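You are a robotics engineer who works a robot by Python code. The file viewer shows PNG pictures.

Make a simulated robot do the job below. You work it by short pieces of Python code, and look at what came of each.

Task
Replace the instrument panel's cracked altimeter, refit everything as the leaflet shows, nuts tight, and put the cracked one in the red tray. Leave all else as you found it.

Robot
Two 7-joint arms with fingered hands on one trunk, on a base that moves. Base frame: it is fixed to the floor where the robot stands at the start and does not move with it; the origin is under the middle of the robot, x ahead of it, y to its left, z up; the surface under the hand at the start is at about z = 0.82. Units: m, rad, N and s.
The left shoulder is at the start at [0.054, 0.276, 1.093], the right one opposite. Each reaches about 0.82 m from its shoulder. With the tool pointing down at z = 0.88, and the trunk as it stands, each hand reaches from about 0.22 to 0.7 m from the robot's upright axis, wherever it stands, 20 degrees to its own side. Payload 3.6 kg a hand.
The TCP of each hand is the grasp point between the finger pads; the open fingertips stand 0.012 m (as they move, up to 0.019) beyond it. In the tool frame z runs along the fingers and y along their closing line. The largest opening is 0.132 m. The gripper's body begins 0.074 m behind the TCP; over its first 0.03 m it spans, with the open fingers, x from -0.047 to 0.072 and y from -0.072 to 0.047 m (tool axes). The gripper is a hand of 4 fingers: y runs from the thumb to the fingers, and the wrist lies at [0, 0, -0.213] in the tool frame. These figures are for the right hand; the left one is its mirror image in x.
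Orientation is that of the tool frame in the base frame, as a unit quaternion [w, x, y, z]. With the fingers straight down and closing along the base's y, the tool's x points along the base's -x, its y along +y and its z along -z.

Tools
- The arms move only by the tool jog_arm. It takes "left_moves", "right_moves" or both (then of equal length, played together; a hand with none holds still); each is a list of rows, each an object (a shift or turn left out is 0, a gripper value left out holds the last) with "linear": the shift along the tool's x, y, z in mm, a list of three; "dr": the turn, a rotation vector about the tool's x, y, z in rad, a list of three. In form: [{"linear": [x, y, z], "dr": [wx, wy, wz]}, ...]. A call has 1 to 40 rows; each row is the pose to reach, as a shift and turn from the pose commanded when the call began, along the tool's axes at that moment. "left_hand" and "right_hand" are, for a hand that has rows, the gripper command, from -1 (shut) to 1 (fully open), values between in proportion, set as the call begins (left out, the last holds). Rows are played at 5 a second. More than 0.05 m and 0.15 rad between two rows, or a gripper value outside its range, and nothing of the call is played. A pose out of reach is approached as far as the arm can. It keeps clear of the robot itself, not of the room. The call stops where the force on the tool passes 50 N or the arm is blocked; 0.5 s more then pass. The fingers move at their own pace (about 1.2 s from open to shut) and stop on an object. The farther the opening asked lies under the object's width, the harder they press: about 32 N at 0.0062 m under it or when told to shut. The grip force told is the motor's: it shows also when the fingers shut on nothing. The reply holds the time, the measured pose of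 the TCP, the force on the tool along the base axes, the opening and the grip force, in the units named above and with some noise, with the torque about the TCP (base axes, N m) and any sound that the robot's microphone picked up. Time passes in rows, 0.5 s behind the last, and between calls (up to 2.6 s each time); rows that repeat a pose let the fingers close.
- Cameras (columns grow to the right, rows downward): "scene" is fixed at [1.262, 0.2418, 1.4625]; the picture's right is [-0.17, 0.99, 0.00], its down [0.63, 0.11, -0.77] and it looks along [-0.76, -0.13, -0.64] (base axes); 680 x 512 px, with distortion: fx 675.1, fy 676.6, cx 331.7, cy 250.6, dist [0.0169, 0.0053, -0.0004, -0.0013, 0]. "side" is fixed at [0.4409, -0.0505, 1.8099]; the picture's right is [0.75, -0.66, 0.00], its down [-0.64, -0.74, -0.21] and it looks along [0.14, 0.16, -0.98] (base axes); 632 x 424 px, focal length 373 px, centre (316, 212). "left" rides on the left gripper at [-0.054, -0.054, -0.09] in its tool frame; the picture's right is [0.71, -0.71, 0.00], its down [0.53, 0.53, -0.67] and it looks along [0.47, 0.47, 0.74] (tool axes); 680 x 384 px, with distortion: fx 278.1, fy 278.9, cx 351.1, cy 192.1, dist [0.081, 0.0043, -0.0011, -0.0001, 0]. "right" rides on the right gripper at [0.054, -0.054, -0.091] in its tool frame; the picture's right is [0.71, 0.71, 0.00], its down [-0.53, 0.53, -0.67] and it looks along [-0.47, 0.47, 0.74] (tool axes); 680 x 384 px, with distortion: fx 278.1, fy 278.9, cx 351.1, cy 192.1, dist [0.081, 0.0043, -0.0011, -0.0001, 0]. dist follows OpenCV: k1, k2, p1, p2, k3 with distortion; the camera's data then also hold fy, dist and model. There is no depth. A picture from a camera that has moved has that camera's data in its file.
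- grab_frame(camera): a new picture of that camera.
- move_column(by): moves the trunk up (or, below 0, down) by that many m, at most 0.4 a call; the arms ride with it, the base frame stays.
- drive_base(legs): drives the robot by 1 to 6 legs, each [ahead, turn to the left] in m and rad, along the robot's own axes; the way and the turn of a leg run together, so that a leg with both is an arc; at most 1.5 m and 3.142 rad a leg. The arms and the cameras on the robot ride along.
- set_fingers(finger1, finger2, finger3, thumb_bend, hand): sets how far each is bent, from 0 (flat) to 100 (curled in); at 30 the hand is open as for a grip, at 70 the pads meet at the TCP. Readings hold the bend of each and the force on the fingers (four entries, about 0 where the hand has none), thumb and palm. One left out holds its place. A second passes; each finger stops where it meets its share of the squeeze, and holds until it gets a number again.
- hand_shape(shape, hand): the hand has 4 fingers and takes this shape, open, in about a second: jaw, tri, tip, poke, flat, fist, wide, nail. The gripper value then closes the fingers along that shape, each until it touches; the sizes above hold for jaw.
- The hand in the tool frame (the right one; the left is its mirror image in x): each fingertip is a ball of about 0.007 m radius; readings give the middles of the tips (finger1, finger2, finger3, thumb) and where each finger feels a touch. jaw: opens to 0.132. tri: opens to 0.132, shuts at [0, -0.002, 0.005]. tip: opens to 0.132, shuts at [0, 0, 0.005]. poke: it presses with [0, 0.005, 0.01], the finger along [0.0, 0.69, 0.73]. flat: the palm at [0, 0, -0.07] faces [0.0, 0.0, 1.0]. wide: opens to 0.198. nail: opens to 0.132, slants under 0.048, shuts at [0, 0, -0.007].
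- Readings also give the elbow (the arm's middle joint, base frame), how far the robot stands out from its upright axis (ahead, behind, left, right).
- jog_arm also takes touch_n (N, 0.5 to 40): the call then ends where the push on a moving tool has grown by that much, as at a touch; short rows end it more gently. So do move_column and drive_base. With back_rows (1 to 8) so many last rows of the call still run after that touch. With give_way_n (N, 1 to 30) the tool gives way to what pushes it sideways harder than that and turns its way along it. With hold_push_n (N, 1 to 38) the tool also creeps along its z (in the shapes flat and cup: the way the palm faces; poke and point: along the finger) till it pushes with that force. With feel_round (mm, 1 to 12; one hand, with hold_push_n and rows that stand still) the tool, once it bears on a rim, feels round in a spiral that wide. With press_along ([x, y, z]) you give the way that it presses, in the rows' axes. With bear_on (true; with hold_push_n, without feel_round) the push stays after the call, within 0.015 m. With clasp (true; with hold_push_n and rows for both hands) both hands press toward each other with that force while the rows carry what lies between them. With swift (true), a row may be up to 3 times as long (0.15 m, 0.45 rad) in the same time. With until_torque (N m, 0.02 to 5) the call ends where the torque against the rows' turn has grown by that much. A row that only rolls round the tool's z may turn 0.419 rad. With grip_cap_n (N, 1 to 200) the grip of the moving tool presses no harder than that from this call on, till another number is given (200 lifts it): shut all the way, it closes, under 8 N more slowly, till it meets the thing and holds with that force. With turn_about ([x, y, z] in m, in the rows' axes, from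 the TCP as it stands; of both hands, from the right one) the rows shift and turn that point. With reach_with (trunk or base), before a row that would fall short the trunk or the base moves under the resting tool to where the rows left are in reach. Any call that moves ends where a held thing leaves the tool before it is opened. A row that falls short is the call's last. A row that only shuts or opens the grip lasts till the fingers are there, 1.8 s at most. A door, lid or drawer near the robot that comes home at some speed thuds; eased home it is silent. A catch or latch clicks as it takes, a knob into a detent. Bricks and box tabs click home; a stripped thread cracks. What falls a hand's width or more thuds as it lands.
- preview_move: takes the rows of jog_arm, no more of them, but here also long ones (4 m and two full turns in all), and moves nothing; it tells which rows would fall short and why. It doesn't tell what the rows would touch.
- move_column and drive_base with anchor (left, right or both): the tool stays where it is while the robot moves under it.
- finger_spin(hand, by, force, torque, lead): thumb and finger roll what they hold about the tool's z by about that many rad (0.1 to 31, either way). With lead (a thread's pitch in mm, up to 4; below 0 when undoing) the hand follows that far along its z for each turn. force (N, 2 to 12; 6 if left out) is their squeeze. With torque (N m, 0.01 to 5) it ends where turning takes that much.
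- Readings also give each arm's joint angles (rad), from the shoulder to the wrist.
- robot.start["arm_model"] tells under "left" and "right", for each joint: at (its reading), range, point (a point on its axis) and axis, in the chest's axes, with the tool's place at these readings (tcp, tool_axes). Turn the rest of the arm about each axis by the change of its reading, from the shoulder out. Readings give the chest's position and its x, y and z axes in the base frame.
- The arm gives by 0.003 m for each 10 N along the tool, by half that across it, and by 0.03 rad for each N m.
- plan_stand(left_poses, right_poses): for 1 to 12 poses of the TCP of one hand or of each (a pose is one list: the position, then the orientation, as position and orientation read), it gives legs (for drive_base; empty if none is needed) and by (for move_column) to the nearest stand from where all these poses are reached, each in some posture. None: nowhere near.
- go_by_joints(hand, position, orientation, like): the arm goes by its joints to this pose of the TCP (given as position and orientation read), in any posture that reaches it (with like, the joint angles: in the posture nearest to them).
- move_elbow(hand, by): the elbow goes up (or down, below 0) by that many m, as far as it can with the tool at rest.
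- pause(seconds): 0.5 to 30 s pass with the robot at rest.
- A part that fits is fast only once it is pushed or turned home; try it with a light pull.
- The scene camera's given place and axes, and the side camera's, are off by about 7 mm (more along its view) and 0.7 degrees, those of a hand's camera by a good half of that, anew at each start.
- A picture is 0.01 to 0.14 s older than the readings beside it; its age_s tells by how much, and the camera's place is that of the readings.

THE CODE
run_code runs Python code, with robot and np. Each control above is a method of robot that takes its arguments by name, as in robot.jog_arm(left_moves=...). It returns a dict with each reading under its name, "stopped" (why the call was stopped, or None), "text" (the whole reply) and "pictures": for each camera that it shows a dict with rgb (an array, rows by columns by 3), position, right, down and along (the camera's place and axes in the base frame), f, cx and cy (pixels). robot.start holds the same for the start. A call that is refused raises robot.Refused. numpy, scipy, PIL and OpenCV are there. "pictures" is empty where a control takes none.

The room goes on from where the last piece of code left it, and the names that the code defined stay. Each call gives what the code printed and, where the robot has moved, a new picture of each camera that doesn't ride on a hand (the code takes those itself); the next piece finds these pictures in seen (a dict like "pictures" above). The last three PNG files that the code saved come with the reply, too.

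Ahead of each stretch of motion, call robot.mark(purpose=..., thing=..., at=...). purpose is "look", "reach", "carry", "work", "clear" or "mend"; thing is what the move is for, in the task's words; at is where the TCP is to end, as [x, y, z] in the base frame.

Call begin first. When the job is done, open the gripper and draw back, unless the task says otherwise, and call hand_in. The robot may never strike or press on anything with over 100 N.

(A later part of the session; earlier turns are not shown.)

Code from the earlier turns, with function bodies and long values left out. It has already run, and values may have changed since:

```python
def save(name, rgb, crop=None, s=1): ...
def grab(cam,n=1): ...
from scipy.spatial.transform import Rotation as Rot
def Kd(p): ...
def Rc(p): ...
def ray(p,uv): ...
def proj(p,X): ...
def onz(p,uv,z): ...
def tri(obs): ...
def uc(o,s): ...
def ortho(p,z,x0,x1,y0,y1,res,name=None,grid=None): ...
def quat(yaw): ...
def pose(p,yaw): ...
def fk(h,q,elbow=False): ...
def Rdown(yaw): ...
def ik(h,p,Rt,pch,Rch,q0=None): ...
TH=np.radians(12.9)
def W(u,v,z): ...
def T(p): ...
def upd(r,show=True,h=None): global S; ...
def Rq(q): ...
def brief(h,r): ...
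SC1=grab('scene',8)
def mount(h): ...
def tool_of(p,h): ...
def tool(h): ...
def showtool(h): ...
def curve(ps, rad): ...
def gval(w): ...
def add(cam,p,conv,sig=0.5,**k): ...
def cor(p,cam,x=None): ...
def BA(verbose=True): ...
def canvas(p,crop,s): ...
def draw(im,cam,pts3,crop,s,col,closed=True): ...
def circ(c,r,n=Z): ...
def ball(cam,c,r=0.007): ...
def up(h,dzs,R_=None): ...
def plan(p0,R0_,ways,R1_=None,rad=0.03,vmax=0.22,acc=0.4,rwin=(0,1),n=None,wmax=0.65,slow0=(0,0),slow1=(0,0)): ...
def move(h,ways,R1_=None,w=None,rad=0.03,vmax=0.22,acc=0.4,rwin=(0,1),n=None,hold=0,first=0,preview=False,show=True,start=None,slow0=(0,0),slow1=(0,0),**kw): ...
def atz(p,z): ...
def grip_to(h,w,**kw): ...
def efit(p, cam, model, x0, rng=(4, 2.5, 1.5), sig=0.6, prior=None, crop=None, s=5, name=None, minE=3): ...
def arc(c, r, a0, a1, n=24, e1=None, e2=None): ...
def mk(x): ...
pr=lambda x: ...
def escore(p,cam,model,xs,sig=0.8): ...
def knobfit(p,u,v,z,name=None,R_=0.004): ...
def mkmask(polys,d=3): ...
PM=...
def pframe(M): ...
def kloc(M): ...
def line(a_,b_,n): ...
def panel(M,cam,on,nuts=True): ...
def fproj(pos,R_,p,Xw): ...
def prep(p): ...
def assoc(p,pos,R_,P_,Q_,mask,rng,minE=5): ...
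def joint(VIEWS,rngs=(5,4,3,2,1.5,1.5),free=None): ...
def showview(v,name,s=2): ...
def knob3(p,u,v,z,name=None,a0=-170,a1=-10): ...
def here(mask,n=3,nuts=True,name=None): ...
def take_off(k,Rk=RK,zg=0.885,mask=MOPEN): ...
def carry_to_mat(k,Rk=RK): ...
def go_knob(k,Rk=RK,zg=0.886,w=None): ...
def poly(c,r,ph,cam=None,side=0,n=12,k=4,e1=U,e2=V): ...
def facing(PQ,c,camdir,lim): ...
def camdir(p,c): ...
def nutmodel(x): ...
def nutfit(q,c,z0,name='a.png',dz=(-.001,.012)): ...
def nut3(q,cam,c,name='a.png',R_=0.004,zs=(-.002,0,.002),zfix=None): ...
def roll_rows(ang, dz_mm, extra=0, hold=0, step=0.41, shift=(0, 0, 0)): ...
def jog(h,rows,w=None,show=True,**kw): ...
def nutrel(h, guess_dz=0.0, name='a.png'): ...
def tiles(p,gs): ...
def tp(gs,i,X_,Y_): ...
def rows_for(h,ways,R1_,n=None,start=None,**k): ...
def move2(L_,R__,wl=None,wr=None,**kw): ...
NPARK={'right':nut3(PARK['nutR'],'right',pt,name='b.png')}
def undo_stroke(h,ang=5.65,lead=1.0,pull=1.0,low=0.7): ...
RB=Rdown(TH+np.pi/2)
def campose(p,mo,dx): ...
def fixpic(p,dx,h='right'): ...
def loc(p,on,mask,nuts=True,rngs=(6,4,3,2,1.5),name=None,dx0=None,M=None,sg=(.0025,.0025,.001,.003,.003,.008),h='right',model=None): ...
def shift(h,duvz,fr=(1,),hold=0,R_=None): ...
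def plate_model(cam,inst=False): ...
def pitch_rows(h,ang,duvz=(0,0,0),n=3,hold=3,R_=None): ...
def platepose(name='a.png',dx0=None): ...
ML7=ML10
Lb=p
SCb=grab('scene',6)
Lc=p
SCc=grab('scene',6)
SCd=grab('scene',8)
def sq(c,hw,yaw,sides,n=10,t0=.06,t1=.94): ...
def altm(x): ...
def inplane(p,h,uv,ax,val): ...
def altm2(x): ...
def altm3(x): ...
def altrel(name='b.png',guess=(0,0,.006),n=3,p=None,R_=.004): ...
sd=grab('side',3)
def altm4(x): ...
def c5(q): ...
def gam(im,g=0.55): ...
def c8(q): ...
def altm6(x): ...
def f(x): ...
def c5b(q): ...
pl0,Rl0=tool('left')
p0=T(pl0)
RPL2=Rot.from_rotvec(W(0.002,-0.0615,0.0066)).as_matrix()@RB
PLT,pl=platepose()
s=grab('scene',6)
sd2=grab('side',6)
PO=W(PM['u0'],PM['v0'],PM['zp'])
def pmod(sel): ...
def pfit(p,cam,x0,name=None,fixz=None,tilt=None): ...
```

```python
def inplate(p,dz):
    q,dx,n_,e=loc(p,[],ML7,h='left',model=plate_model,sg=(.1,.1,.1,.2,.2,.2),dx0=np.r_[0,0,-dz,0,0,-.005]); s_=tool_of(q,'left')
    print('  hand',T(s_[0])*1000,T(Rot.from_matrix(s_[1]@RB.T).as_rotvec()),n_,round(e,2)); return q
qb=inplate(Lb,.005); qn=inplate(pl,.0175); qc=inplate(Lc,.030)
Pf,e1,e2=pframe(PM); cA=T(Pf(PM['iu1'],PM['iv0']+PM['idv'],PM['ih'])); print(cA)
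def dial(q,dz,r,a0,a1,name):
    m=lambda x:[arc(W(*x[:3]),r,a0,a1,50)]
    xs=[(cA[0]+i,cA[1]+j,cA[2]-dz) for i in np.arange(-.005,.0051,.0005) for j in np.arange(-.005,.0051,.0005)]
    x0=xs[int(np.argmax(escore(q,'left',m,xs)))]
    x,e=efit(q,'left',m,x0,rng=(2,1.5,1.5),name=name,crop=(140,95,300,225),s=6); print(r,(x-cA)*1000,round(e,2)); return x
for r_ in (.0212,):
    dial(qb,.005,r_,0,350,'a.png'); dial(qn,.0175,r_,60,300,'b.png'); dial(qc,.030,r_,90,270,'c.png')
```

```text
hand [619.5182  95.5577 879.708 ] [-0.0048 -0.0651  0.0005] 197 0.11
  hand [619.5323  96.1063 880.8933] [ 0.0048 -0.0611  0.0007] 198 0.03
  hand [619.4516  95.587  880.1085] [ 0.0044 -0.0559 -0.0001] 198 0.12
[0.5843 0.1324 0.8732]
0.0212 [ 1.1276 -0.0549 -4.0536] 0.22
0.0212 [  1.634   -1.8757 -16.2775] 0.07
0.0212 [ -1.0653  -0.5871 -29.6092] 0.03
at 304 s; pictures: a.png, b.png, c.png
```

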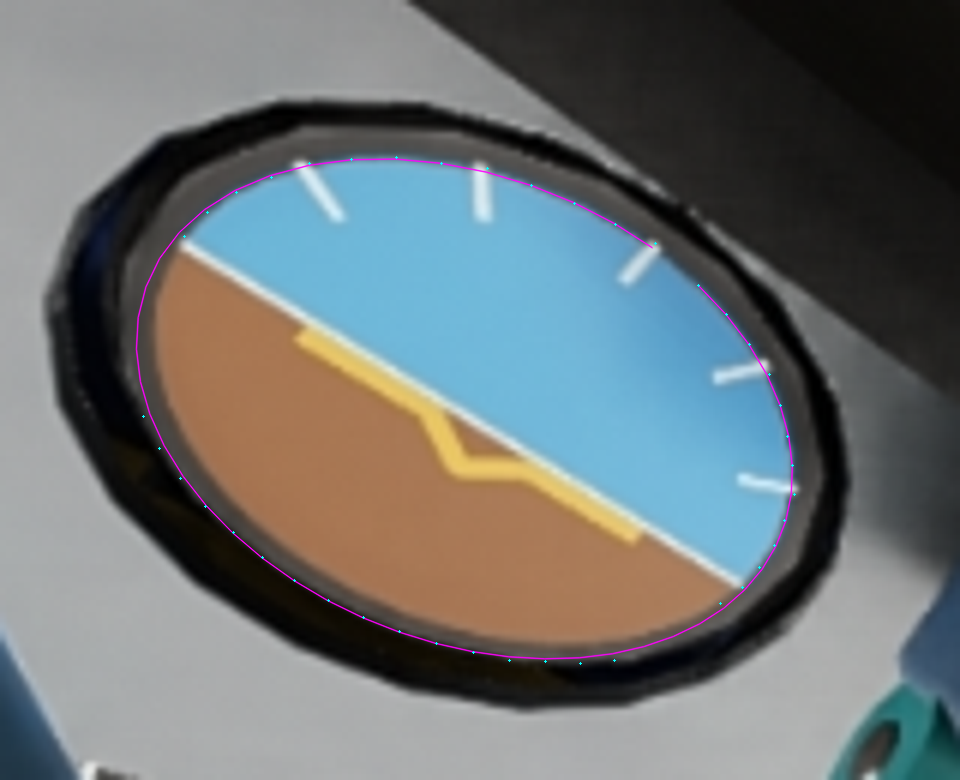

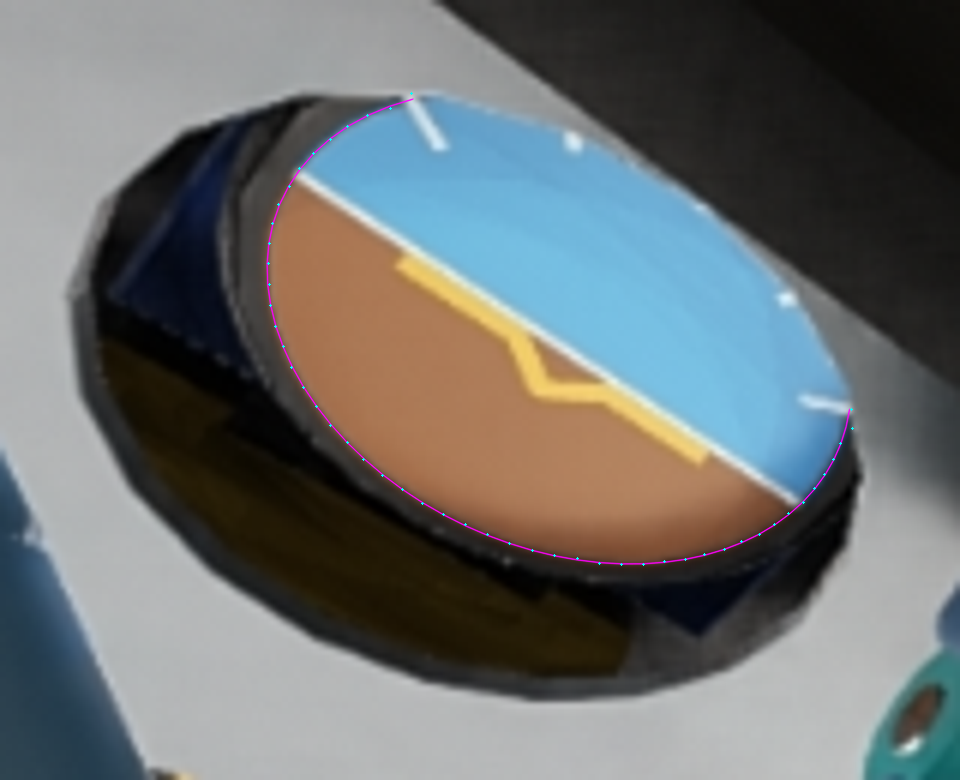

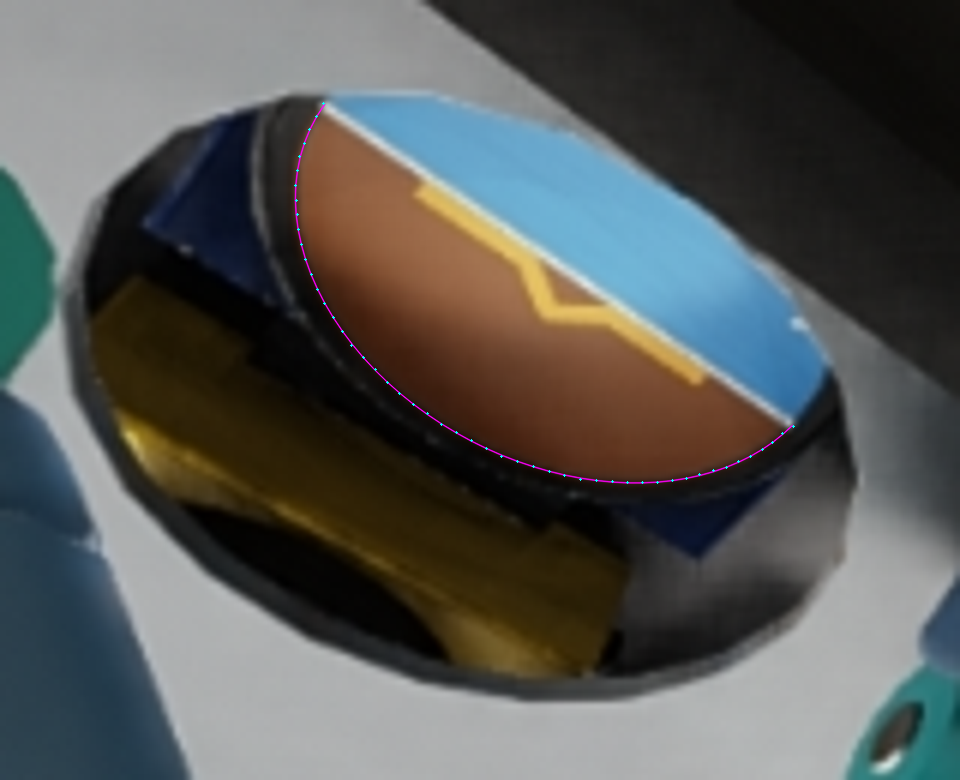

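```python
def dial2(q,x0,r,a0,a1,name):
    m=lambda x:[arc(W(*x[:3]),r,a0,a1,50)]
    x,e=efit(q,'left',m,cA+np.array(x0)/1000,rng=(1.2,1,1),name=name,crop=(140,95,300,225),s=6); print(r,(x-cA)*1000,round(e,2)); return x
dial2(qb,(0.5,-1.2,-6.3),.0212,0,350,'a.png')
def scan(p,cam,z,tilt,yaws=(0.0,.004,.008,.012)):
    m=pmod(cam); xs=[(i,j,z,tilt[0],tilt[1],y) for i in np.arange(-.006,.0041,.001) for j in np.arange(-.002,.0061,.001) for y in yaws]
    return np.array(xs[int(np.argmax(escore(p,cam,m,xs,sig=.5)))])
for nm,im,z,tl in (('b',SCb,.0063,(0.004,.035)),('c',SCc,.0296,(-.005,-.006)),('now',s,.0163,(-.004,.004))):
    x0=scan(im,'scene',z,tl); print(nm,x0)
    x=pfit(im,'scene',x0,fixz=z,name='b.png' if nm=='b' else 'c.png')
    x=pfit(im,'scene',x)
```

```text
0.0212 [-0.5543 -0.5772 -7.5252] 0.26
b [0.     0.003  0.0063 0.004  0.035  0.    ]
scene [-1.06  2.8   6.3 ] [0.002  0.0403 0.0129] 0.138
scene [-3.2   2.85  4.48] [0.0049 0.0445 0.009 ] 0.133
c [ 0.002   0.003   0.0296 -0.005  -0.006   0.    ]
scene [ 0.93  2.79 29.59] [-0.0079 -0.0006  0.015 ] 0.138
scene [-3.14  2.88 26.28] [-0.0016  0.0064  0.0061] 0.138
now [ 0.      0.004   0.0163 -0.004   0.004   0.    ]
scene [-1.65  4.42 16.3 ] [-0.0039  0.0073  0.0141] 0.233
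scene [-4.71  4.44 13.73] [0.0012 0.0128 0.0069] 0.159
at 304 s; pictures: a.png, b.png, c.png
```

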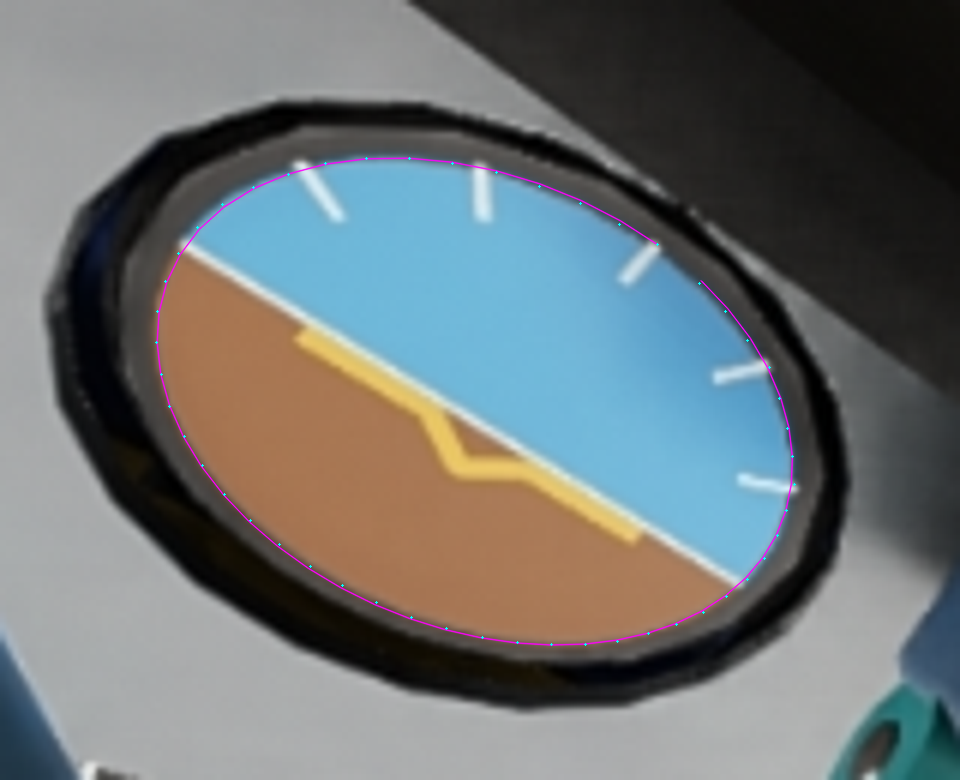

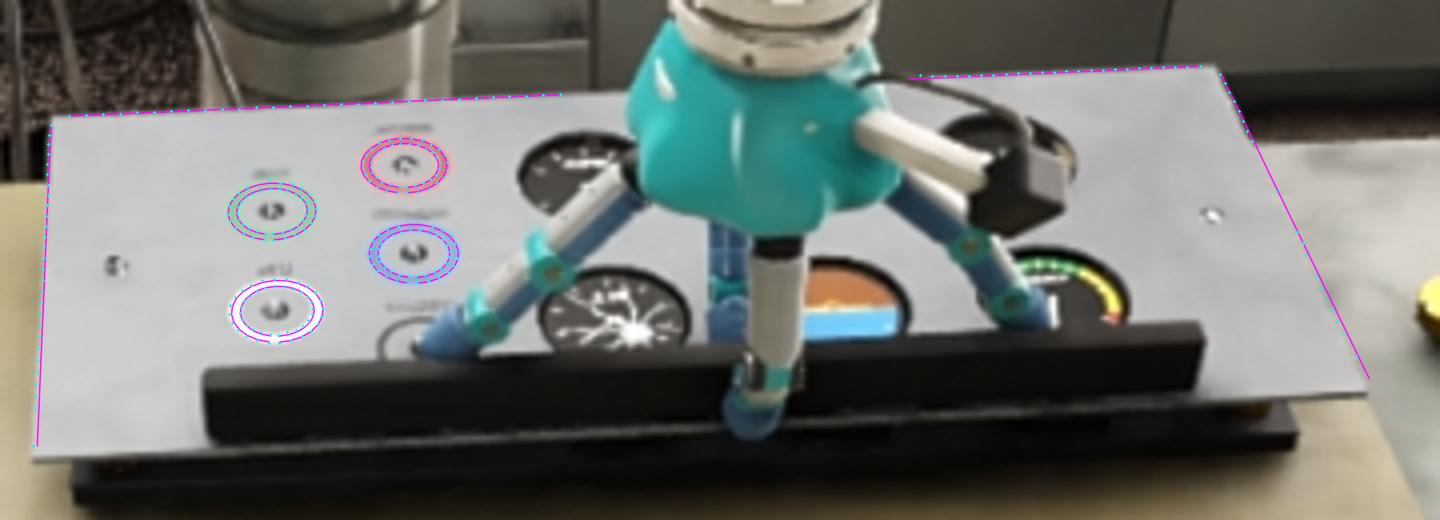

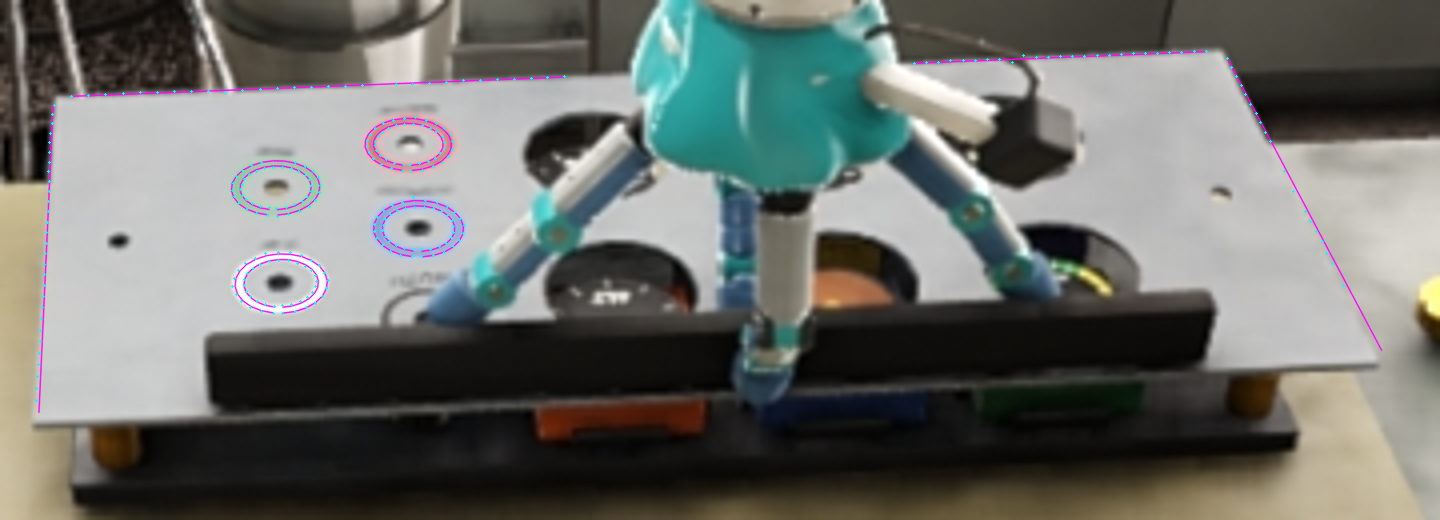

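```python
Rt=tool('left')[1]
seq=[(1.0,-.7,0),(1.9,-1.3,-.3),(1.9,-1.3,-1.2),(1.9,-1.3,-2.7),(1.9,-1.3,-4.4),(1.9,-1.3,-6.2),(1.9,-1.3,-8),(1.9,-1.3,-9.5),(1.9,-1.3,-9.5),(1.9,-1.3,-9.5)]
r=jog('left',[{'linear':[float(x) for x in Rt.T@W(*q)]} for q in seq],touch_n=2.5)
PLT,pl=platepose(); qn=inplate(pl,.008); dial2(qn,(0,-.6,-7.5),.0212,0,350,'b.png')
s=grab('scene',4); save('c.png',np.vstack([s['rgb'][170:340,220:620],SCb['rgb'][170:340,220:620]]),crop=(0,0,400,340),s=3)
```

```text
t=306.4 stop=None uvz=[0.618  0.0962 0.8898] rot=[-0.034 -0.058  1.578] F=[-0.6, 0.2, -3.5] M=[0.14, -0.15, 0.0] w=0.0766 gf=31.0 ff=[14.6, 5.5, 13.6, 0.1, 27.4, 0.1] ["left joints allow a turn about the tool's z of: [4.363, -1.571]"]
   q7 1.389 meanF [0.29, -0.27, -3.49]
  hand in plate frame [619.5633  96.256  880.9759] [ 0.0044 -0.062   0.0012] plate tilt [-0.0026  0.0044  0.0059] 198 0.12
  hand [619.5516  96.2517 880.9664] [ 0.0043 -0.0619  0.0012] 198 0.12
0.0212 [-0.7465 -0.115  -8.7762] 0.06
at 306 s; pictures: scene, side, a.png, b.png, c.png
```

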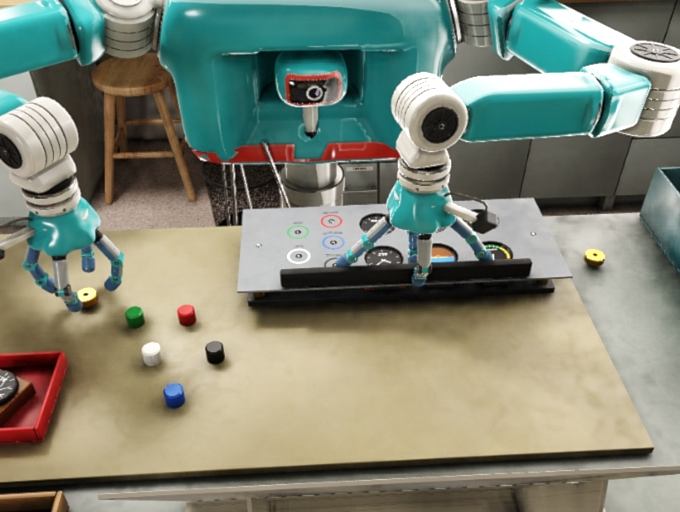

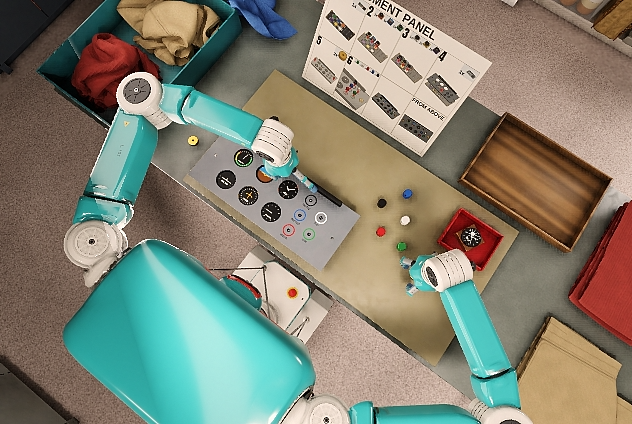

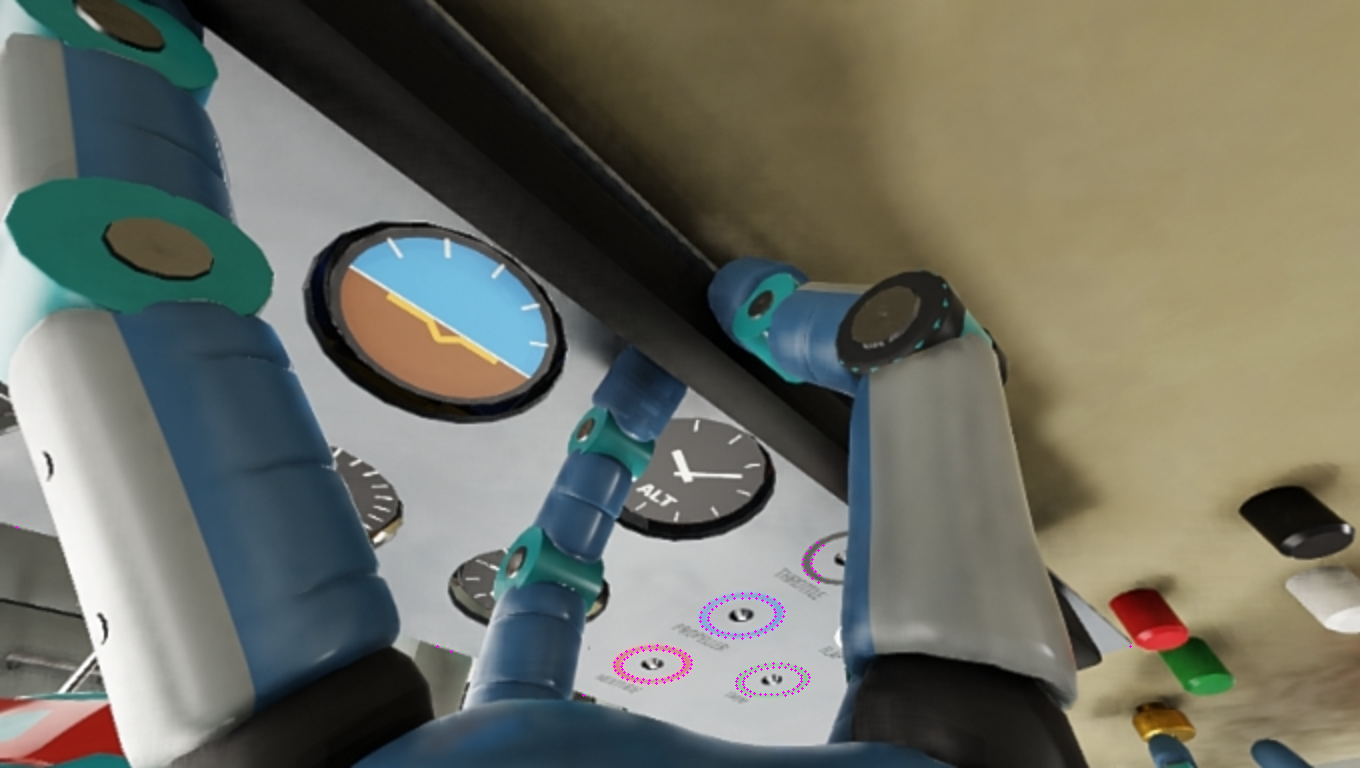

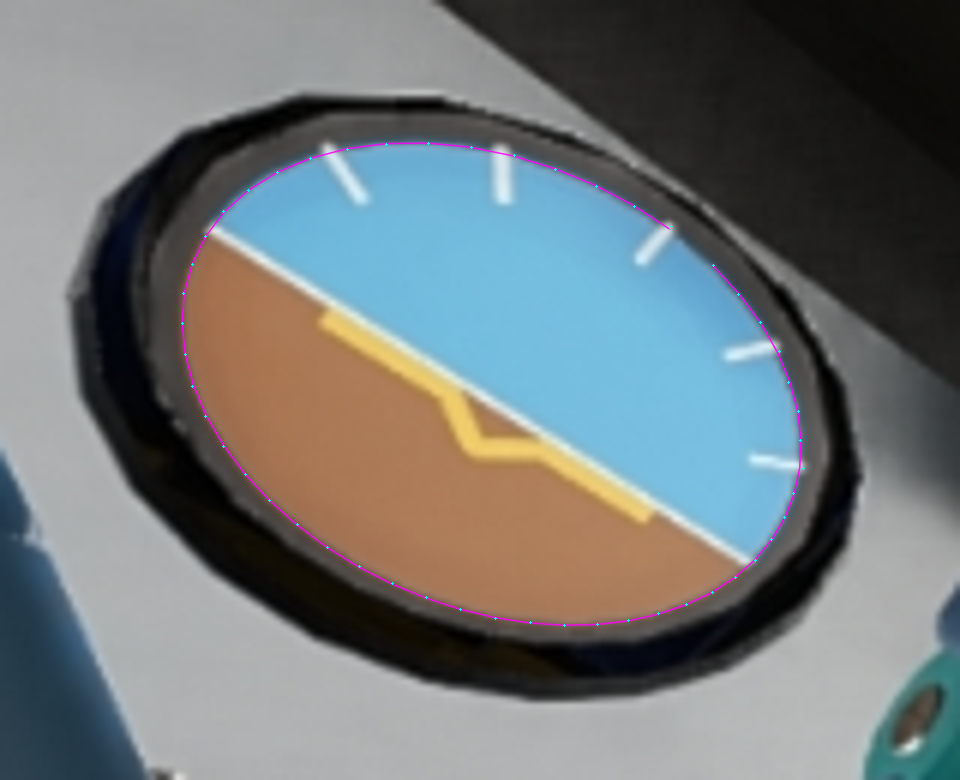

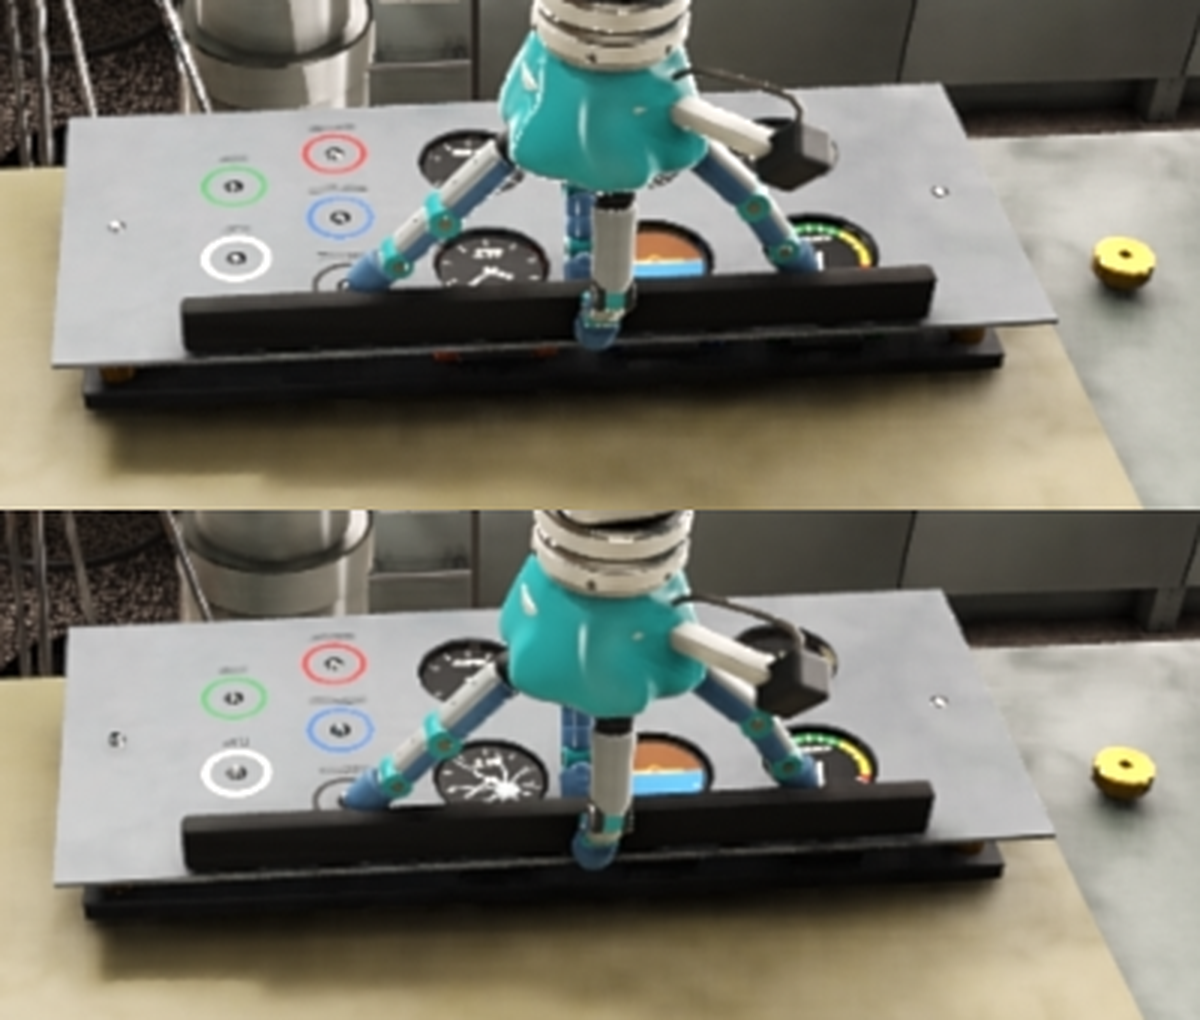

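```python
r=jog('left',shift('left',(-0.2,0.15,-11.5),fr=(.15,.3,.45,.6,.73,.85,.94,1),hold=2),touch_n=5)
PLT,pl=platepose(); qn=inplate(pl,.0); dial2(qn,(-.5,-.3,0),.0212,0,350,'b.png')
s=grab('scene',4); save('c.png',np.vstack([s['rgb'][170:340,220:620],SC1['rgb'][170:340,220:620]]),crop=(0,0,400,340),s=3)
x=pfit(s,'scene',scan(s,'scene',0,(0,0)),fixz=0)
print(r['left_fingertips'],r['left_bend'])
```

```text
t=308.7 stop=stopped in row 9 (left hand): the force on the tool changed by as much as was asked; the commanded pose now lies on the row's line, as far along as the tool got uvz=[0.6186 0.0965 0.8802] rot=[-0.036 -0.058  1.576] F=[-0.2, 0.1, -0.2] M=[0.05, -0.17, -0.01] w=0.0765 gf=31.3 ff=[14.2, 7.1, 13.2, 0.0, 27.7, 0.1] ["left joints allow a turn about the tool's z of: [4.363, -1.571]", "stopped in row 9 (left hand): the force on the tool changed by as much as was asked; the commanded pose now lies on the row's line, as far along as the tool got"]
   q7 1.388 meanF None
  hand in plate frame [619.5193  96.2063 880.9452] [ 0.0054 -0.0618  0.001 ] plate tilt [-0.0053  0.0023  0.0061] 196 0.12
  hand [619.5083  96.2246 880.9494] [ 0.0053 -0.0619  0.0011] 196 0.11
0.0212 [-1.1017 -0.2724  0.2871] 0.07
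scene [ 1.04  2.87 -0.  ] [-0.0038  0.0075  0.0099] 0.149
[[-0.0887, 0.0, -0.0046], [-0.0002, 0.0068, 0.0061], [0.0947, 0.0002, -0.0084], [0.0003, -0.0182, 0.0041]] [14.0, 70.0, 7.0, 62.0]
at 309 s; pictures: scene, side, a.png, b.png, c.png
```

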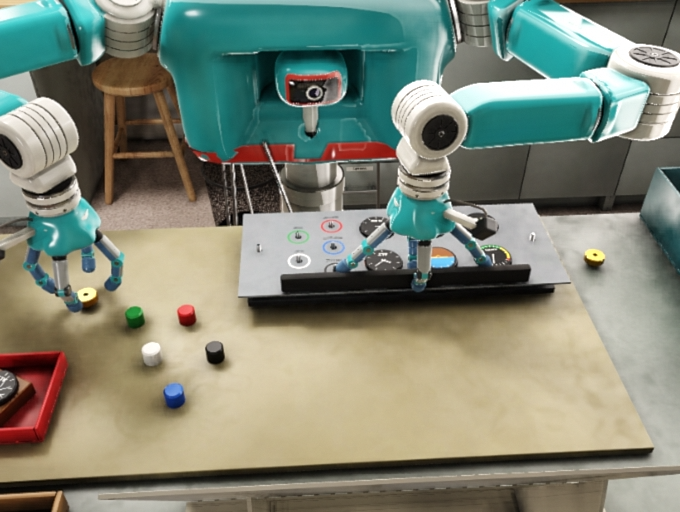

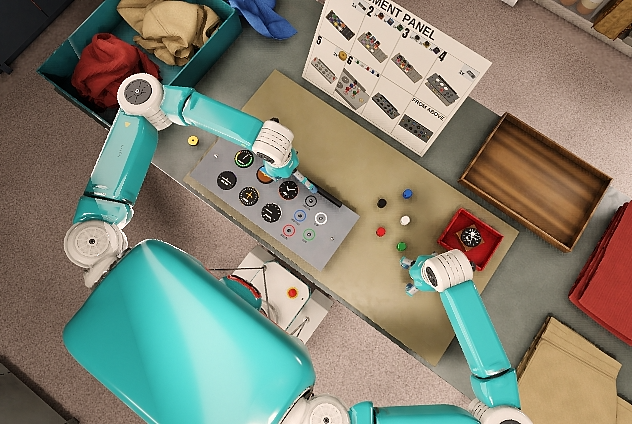

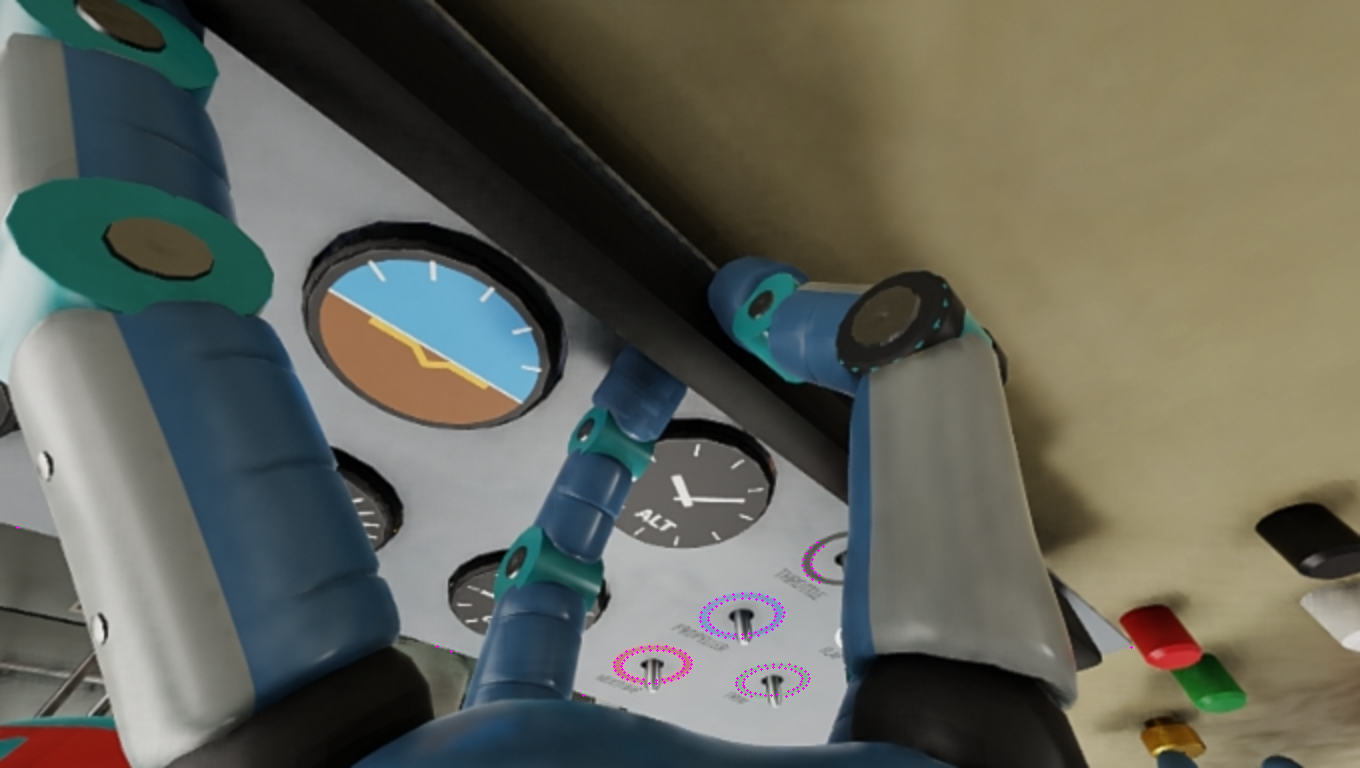

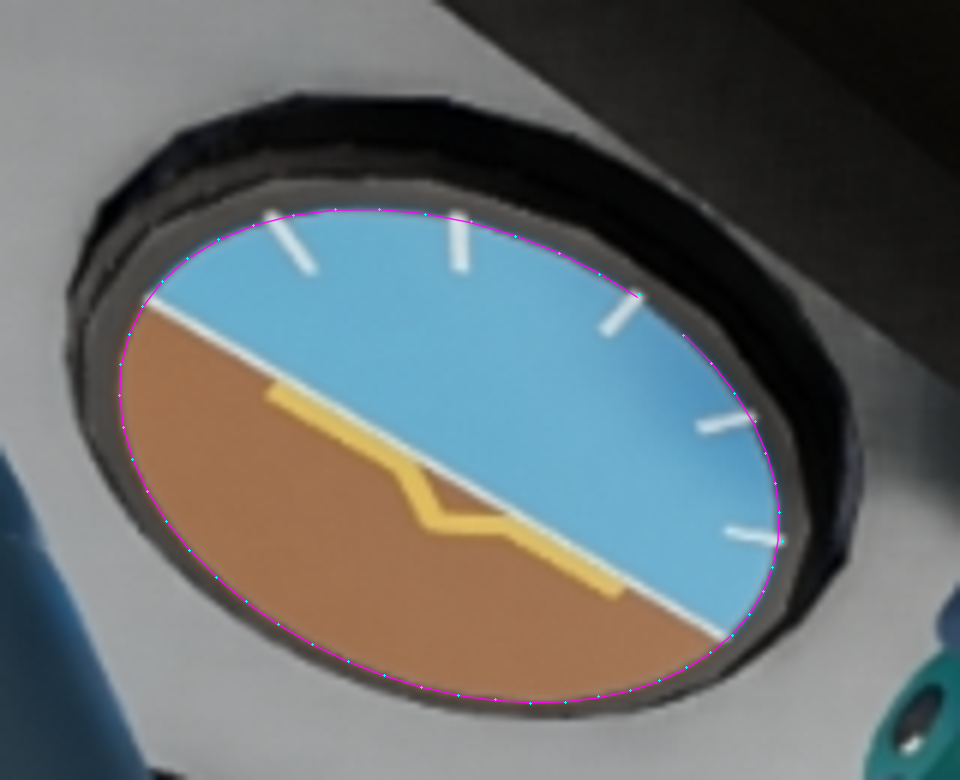

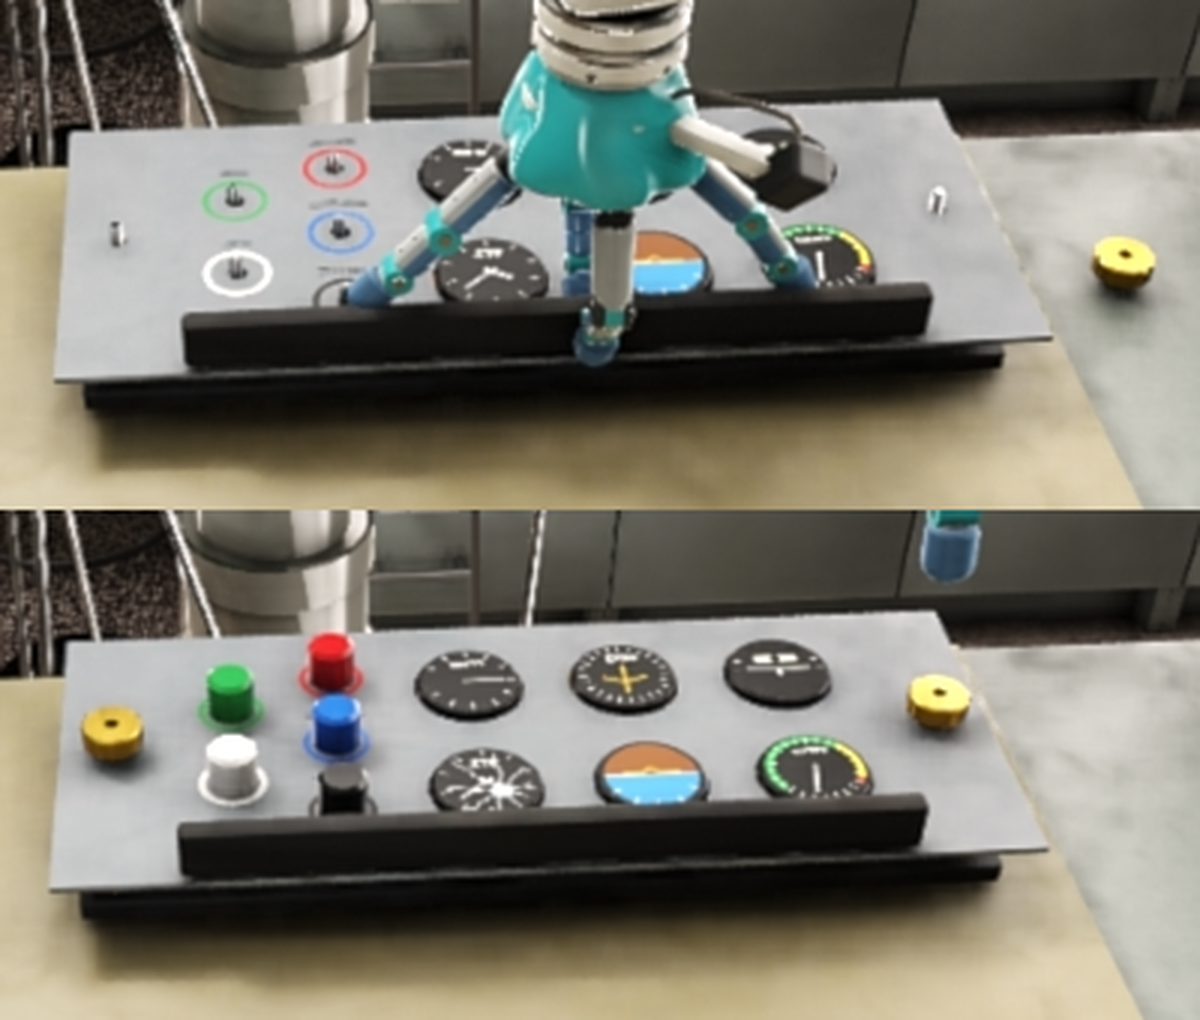

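```python
robot.mark(purpose='clear',thing='face plate',at=[float(x) for x in W(0.6186,0.0965,0.915)])
r=upd(robot.set_fingers(thumb_bend=51,hand='left'),True,'left')
print(r['left_fingertips'],r['left_bend'],r.get('left_touch'))
pl=grab('left',2); save('a.png',pl['rgb'])
print(NPARK['left'],T(NPARK['left']),T(NPARK['right']))
```

```text
t=310.0 stop=None uvz=[0.6179 0.0974 0.8817] rot=[-0.032 -0.055  1.578] F=[-3.0, -0.4, -0.2] M=[0.0, 0.03, 0.05] w=0.0826 gf=1.4 ff=[1.7, 0.1, 1.3, 0.0, 0.0, 0.0] []
[[-0.0908, -0.0003, -0.0052], [-0.0002, 0.0081, 0.0054], [0.0935, 0.0008, -0.0068], [-0.0001, -0.037, 0.0042]] [13.0, 69.0, 7.0, 52.0] [[-0.0894, -0.0057, -0.0063], None, [0.0929, -0.0064, -0.0086], None]
Traceback (most recent call last):
  File "code99", line 5, in <module>
    print(NPARK['left'],T(NPARK['left']),T(NPARK['right']))
                        ~^^^^^^^^^^^^^^^
  File "code5", line 24, in T
    def T(p): return np.array([p@U,p@V,p[2]])
                               ~^~
ValueError: matmul: Input operand 1 has a mismatch in its core dimension 0, with gufunc signature (n?,k),(k,m?)->(n?,m?) (size 3 is different from 4)
at 310 s; pictures: scene, side, a.png
```

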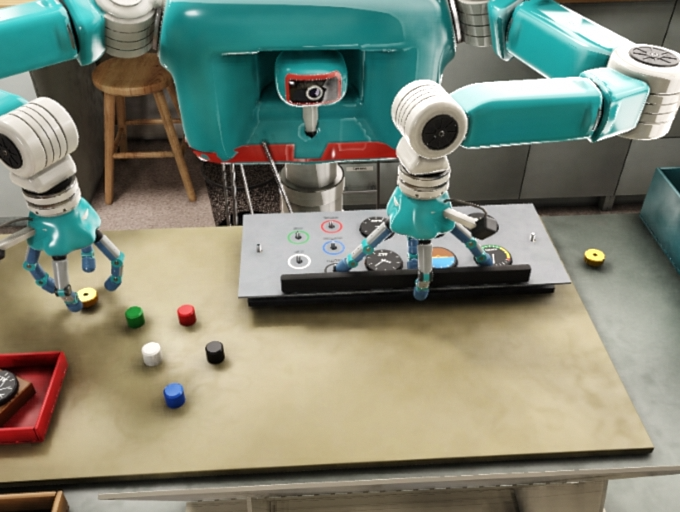

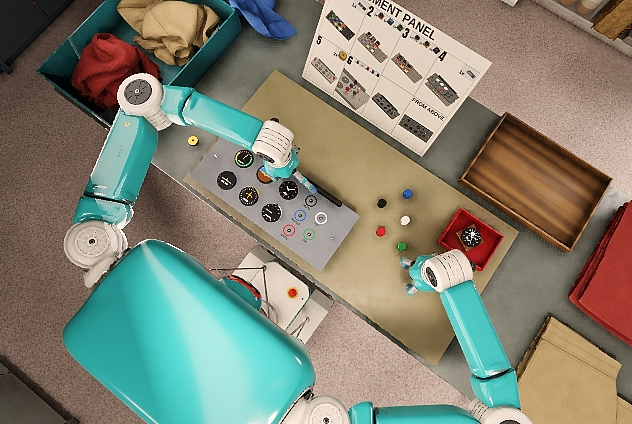

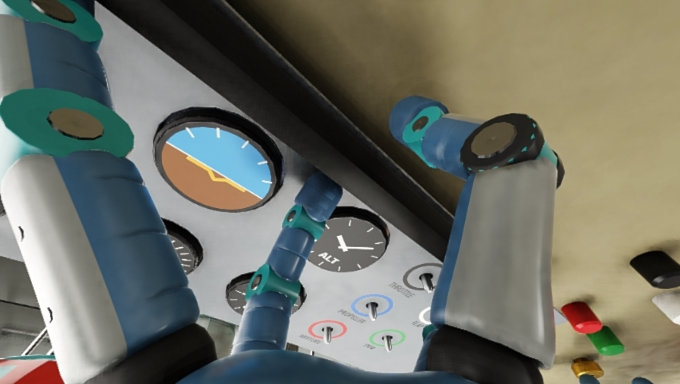

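```python
print(NPARK)
Rt=tool('left')[1]
r=jog('left',[{'linear':[float(x) for x in Rt.T@W(*q)]} for q in [(-2,0,1.5),(-3.5,0,10),(-5,2,27),(-10,14,42)]])
robot.mark(purpose='reach',thing='left nut',at=[float(x) for x in W(0.549,0.368,0.84)])
RL183=Rdown(TH+np.radians(183))
p0,R0_=tool('left'); print(Rot.from_matrix(RL183@R0_.T).as_rotvec())
move('left',[W(0.549,0.368,0.93),W(0.549,0.368,0.860)],RL183,rad=0.035,rwin=(0,0.9),preview=True)
```

```text
{'right': array([ 0.6021, -0.3341,  0.8505,  0.3716]), 'left': array([0.549 , 0.368 , 0.8384, 0.3907])}
t=311.1 stop=stopped in row 4 (left hand): the held thing left the tool; the commanded pose is now the measured one uvz=[0.6168 0.0958 0.8919] rot=[-0.032 -0.057  1.578] F=[0.1, 0.7, 0.7] M=[0.01, 0.02, 0.0] w=0.0825 gf=0.0 ff=[0.0, 0.0, 0.0, 0.0, 0.0, 0.0] ["left joints allow a turn about the tool's z of: [4.363, -1.571]", 'stopped in row 4 (left hand): the held thing left the tool; the commanded pose is now the measured one']
   q7 1.396 meanF None
[-0.0548  0.0321  1.6173]
18 every row is in reach
left fingertips at the last pose, as now bent (base frame): [[0.366, 0.457, 0.865], [0.453, 0.474, 0.855], [0.542, 0.508, 0.867], [0.441, 0.518, 0.855]]
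at 311 s; pictures: scene, side
```

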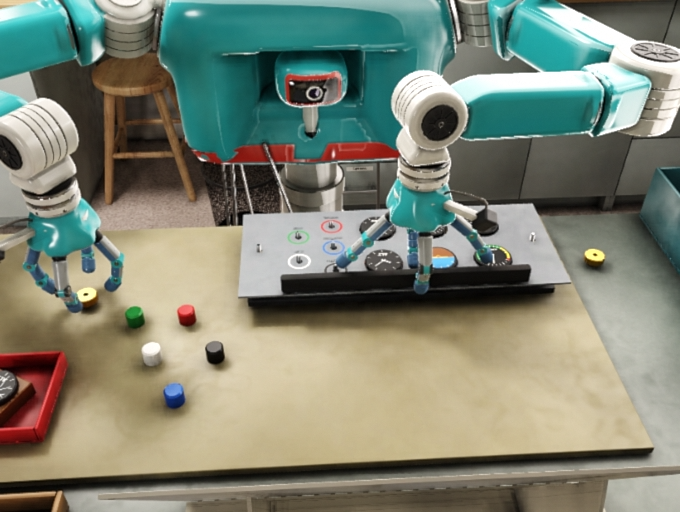

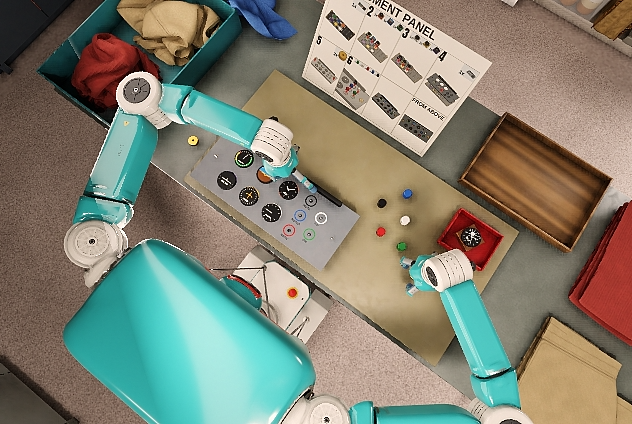

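```python
p0=T(tool('left')[0])
r=move('left',[W(p0[0]-.002,p0[1],0.935),W(0.549,0.368,0.93),W(0.549,0.368,0.859)],RL183,w=0.052,rad=0.025,rwin=(0.15,0.92),hold=1)
print(r['left_shape'],r['left_fingertips'],r['left_joint angles'])
dl,xl=nutrel('left',guess_dz=0.8384-T(tool('left')[0])[2],name='a.png'); print(dl)
dr_,xr=nutrel('right',guess_dz=0.8505-T(tool('right')[0])[2],name='b.png'); print(dr_)
pl=grab('left',2); save('c.png',pl['rgb'])
```

```text
t=315.6 stop=None uvz=[0.5462 0.3682 0.8594] rot=[ 0.003 -0.003 -3.09 ] F=[-0.6, -0.3, 0.4] M=[0.01, -0.01, 0.01] w=0.0526 gf=0.1 ff=[0.1, 0.0, 0.1, 0.0, 0.0, 0.1] ["left joints allow a turn about the tool's z of: [5.411, -0.524]"]
left true uvz [0.5463 0.3683 0.8603] rot [ 0.0047  0.0007 -3.0882]
jaw [[-0.0314, 0.0005, 0.0043], [0.0003, 0.0326, 0.0048], [0.033, -0.0003, 0.0047], [-0.0009, -0.0336, 0.0056]] [1.047, 1.656, -1.052, 2.164, -1.491, 1.375, 2.405]
  nut [547.8985 368.3742 837.7337] phase 0.394 0.12
[ 1.4817 -0.0013 22.5539]
  nut [ 601.3305 -332.2306  849.4978] phase 0.373 0.11
[-1.3505  0.3158 19.6861]
at 316 s; pictures: scene, side, a.png, b.png, c.png
```

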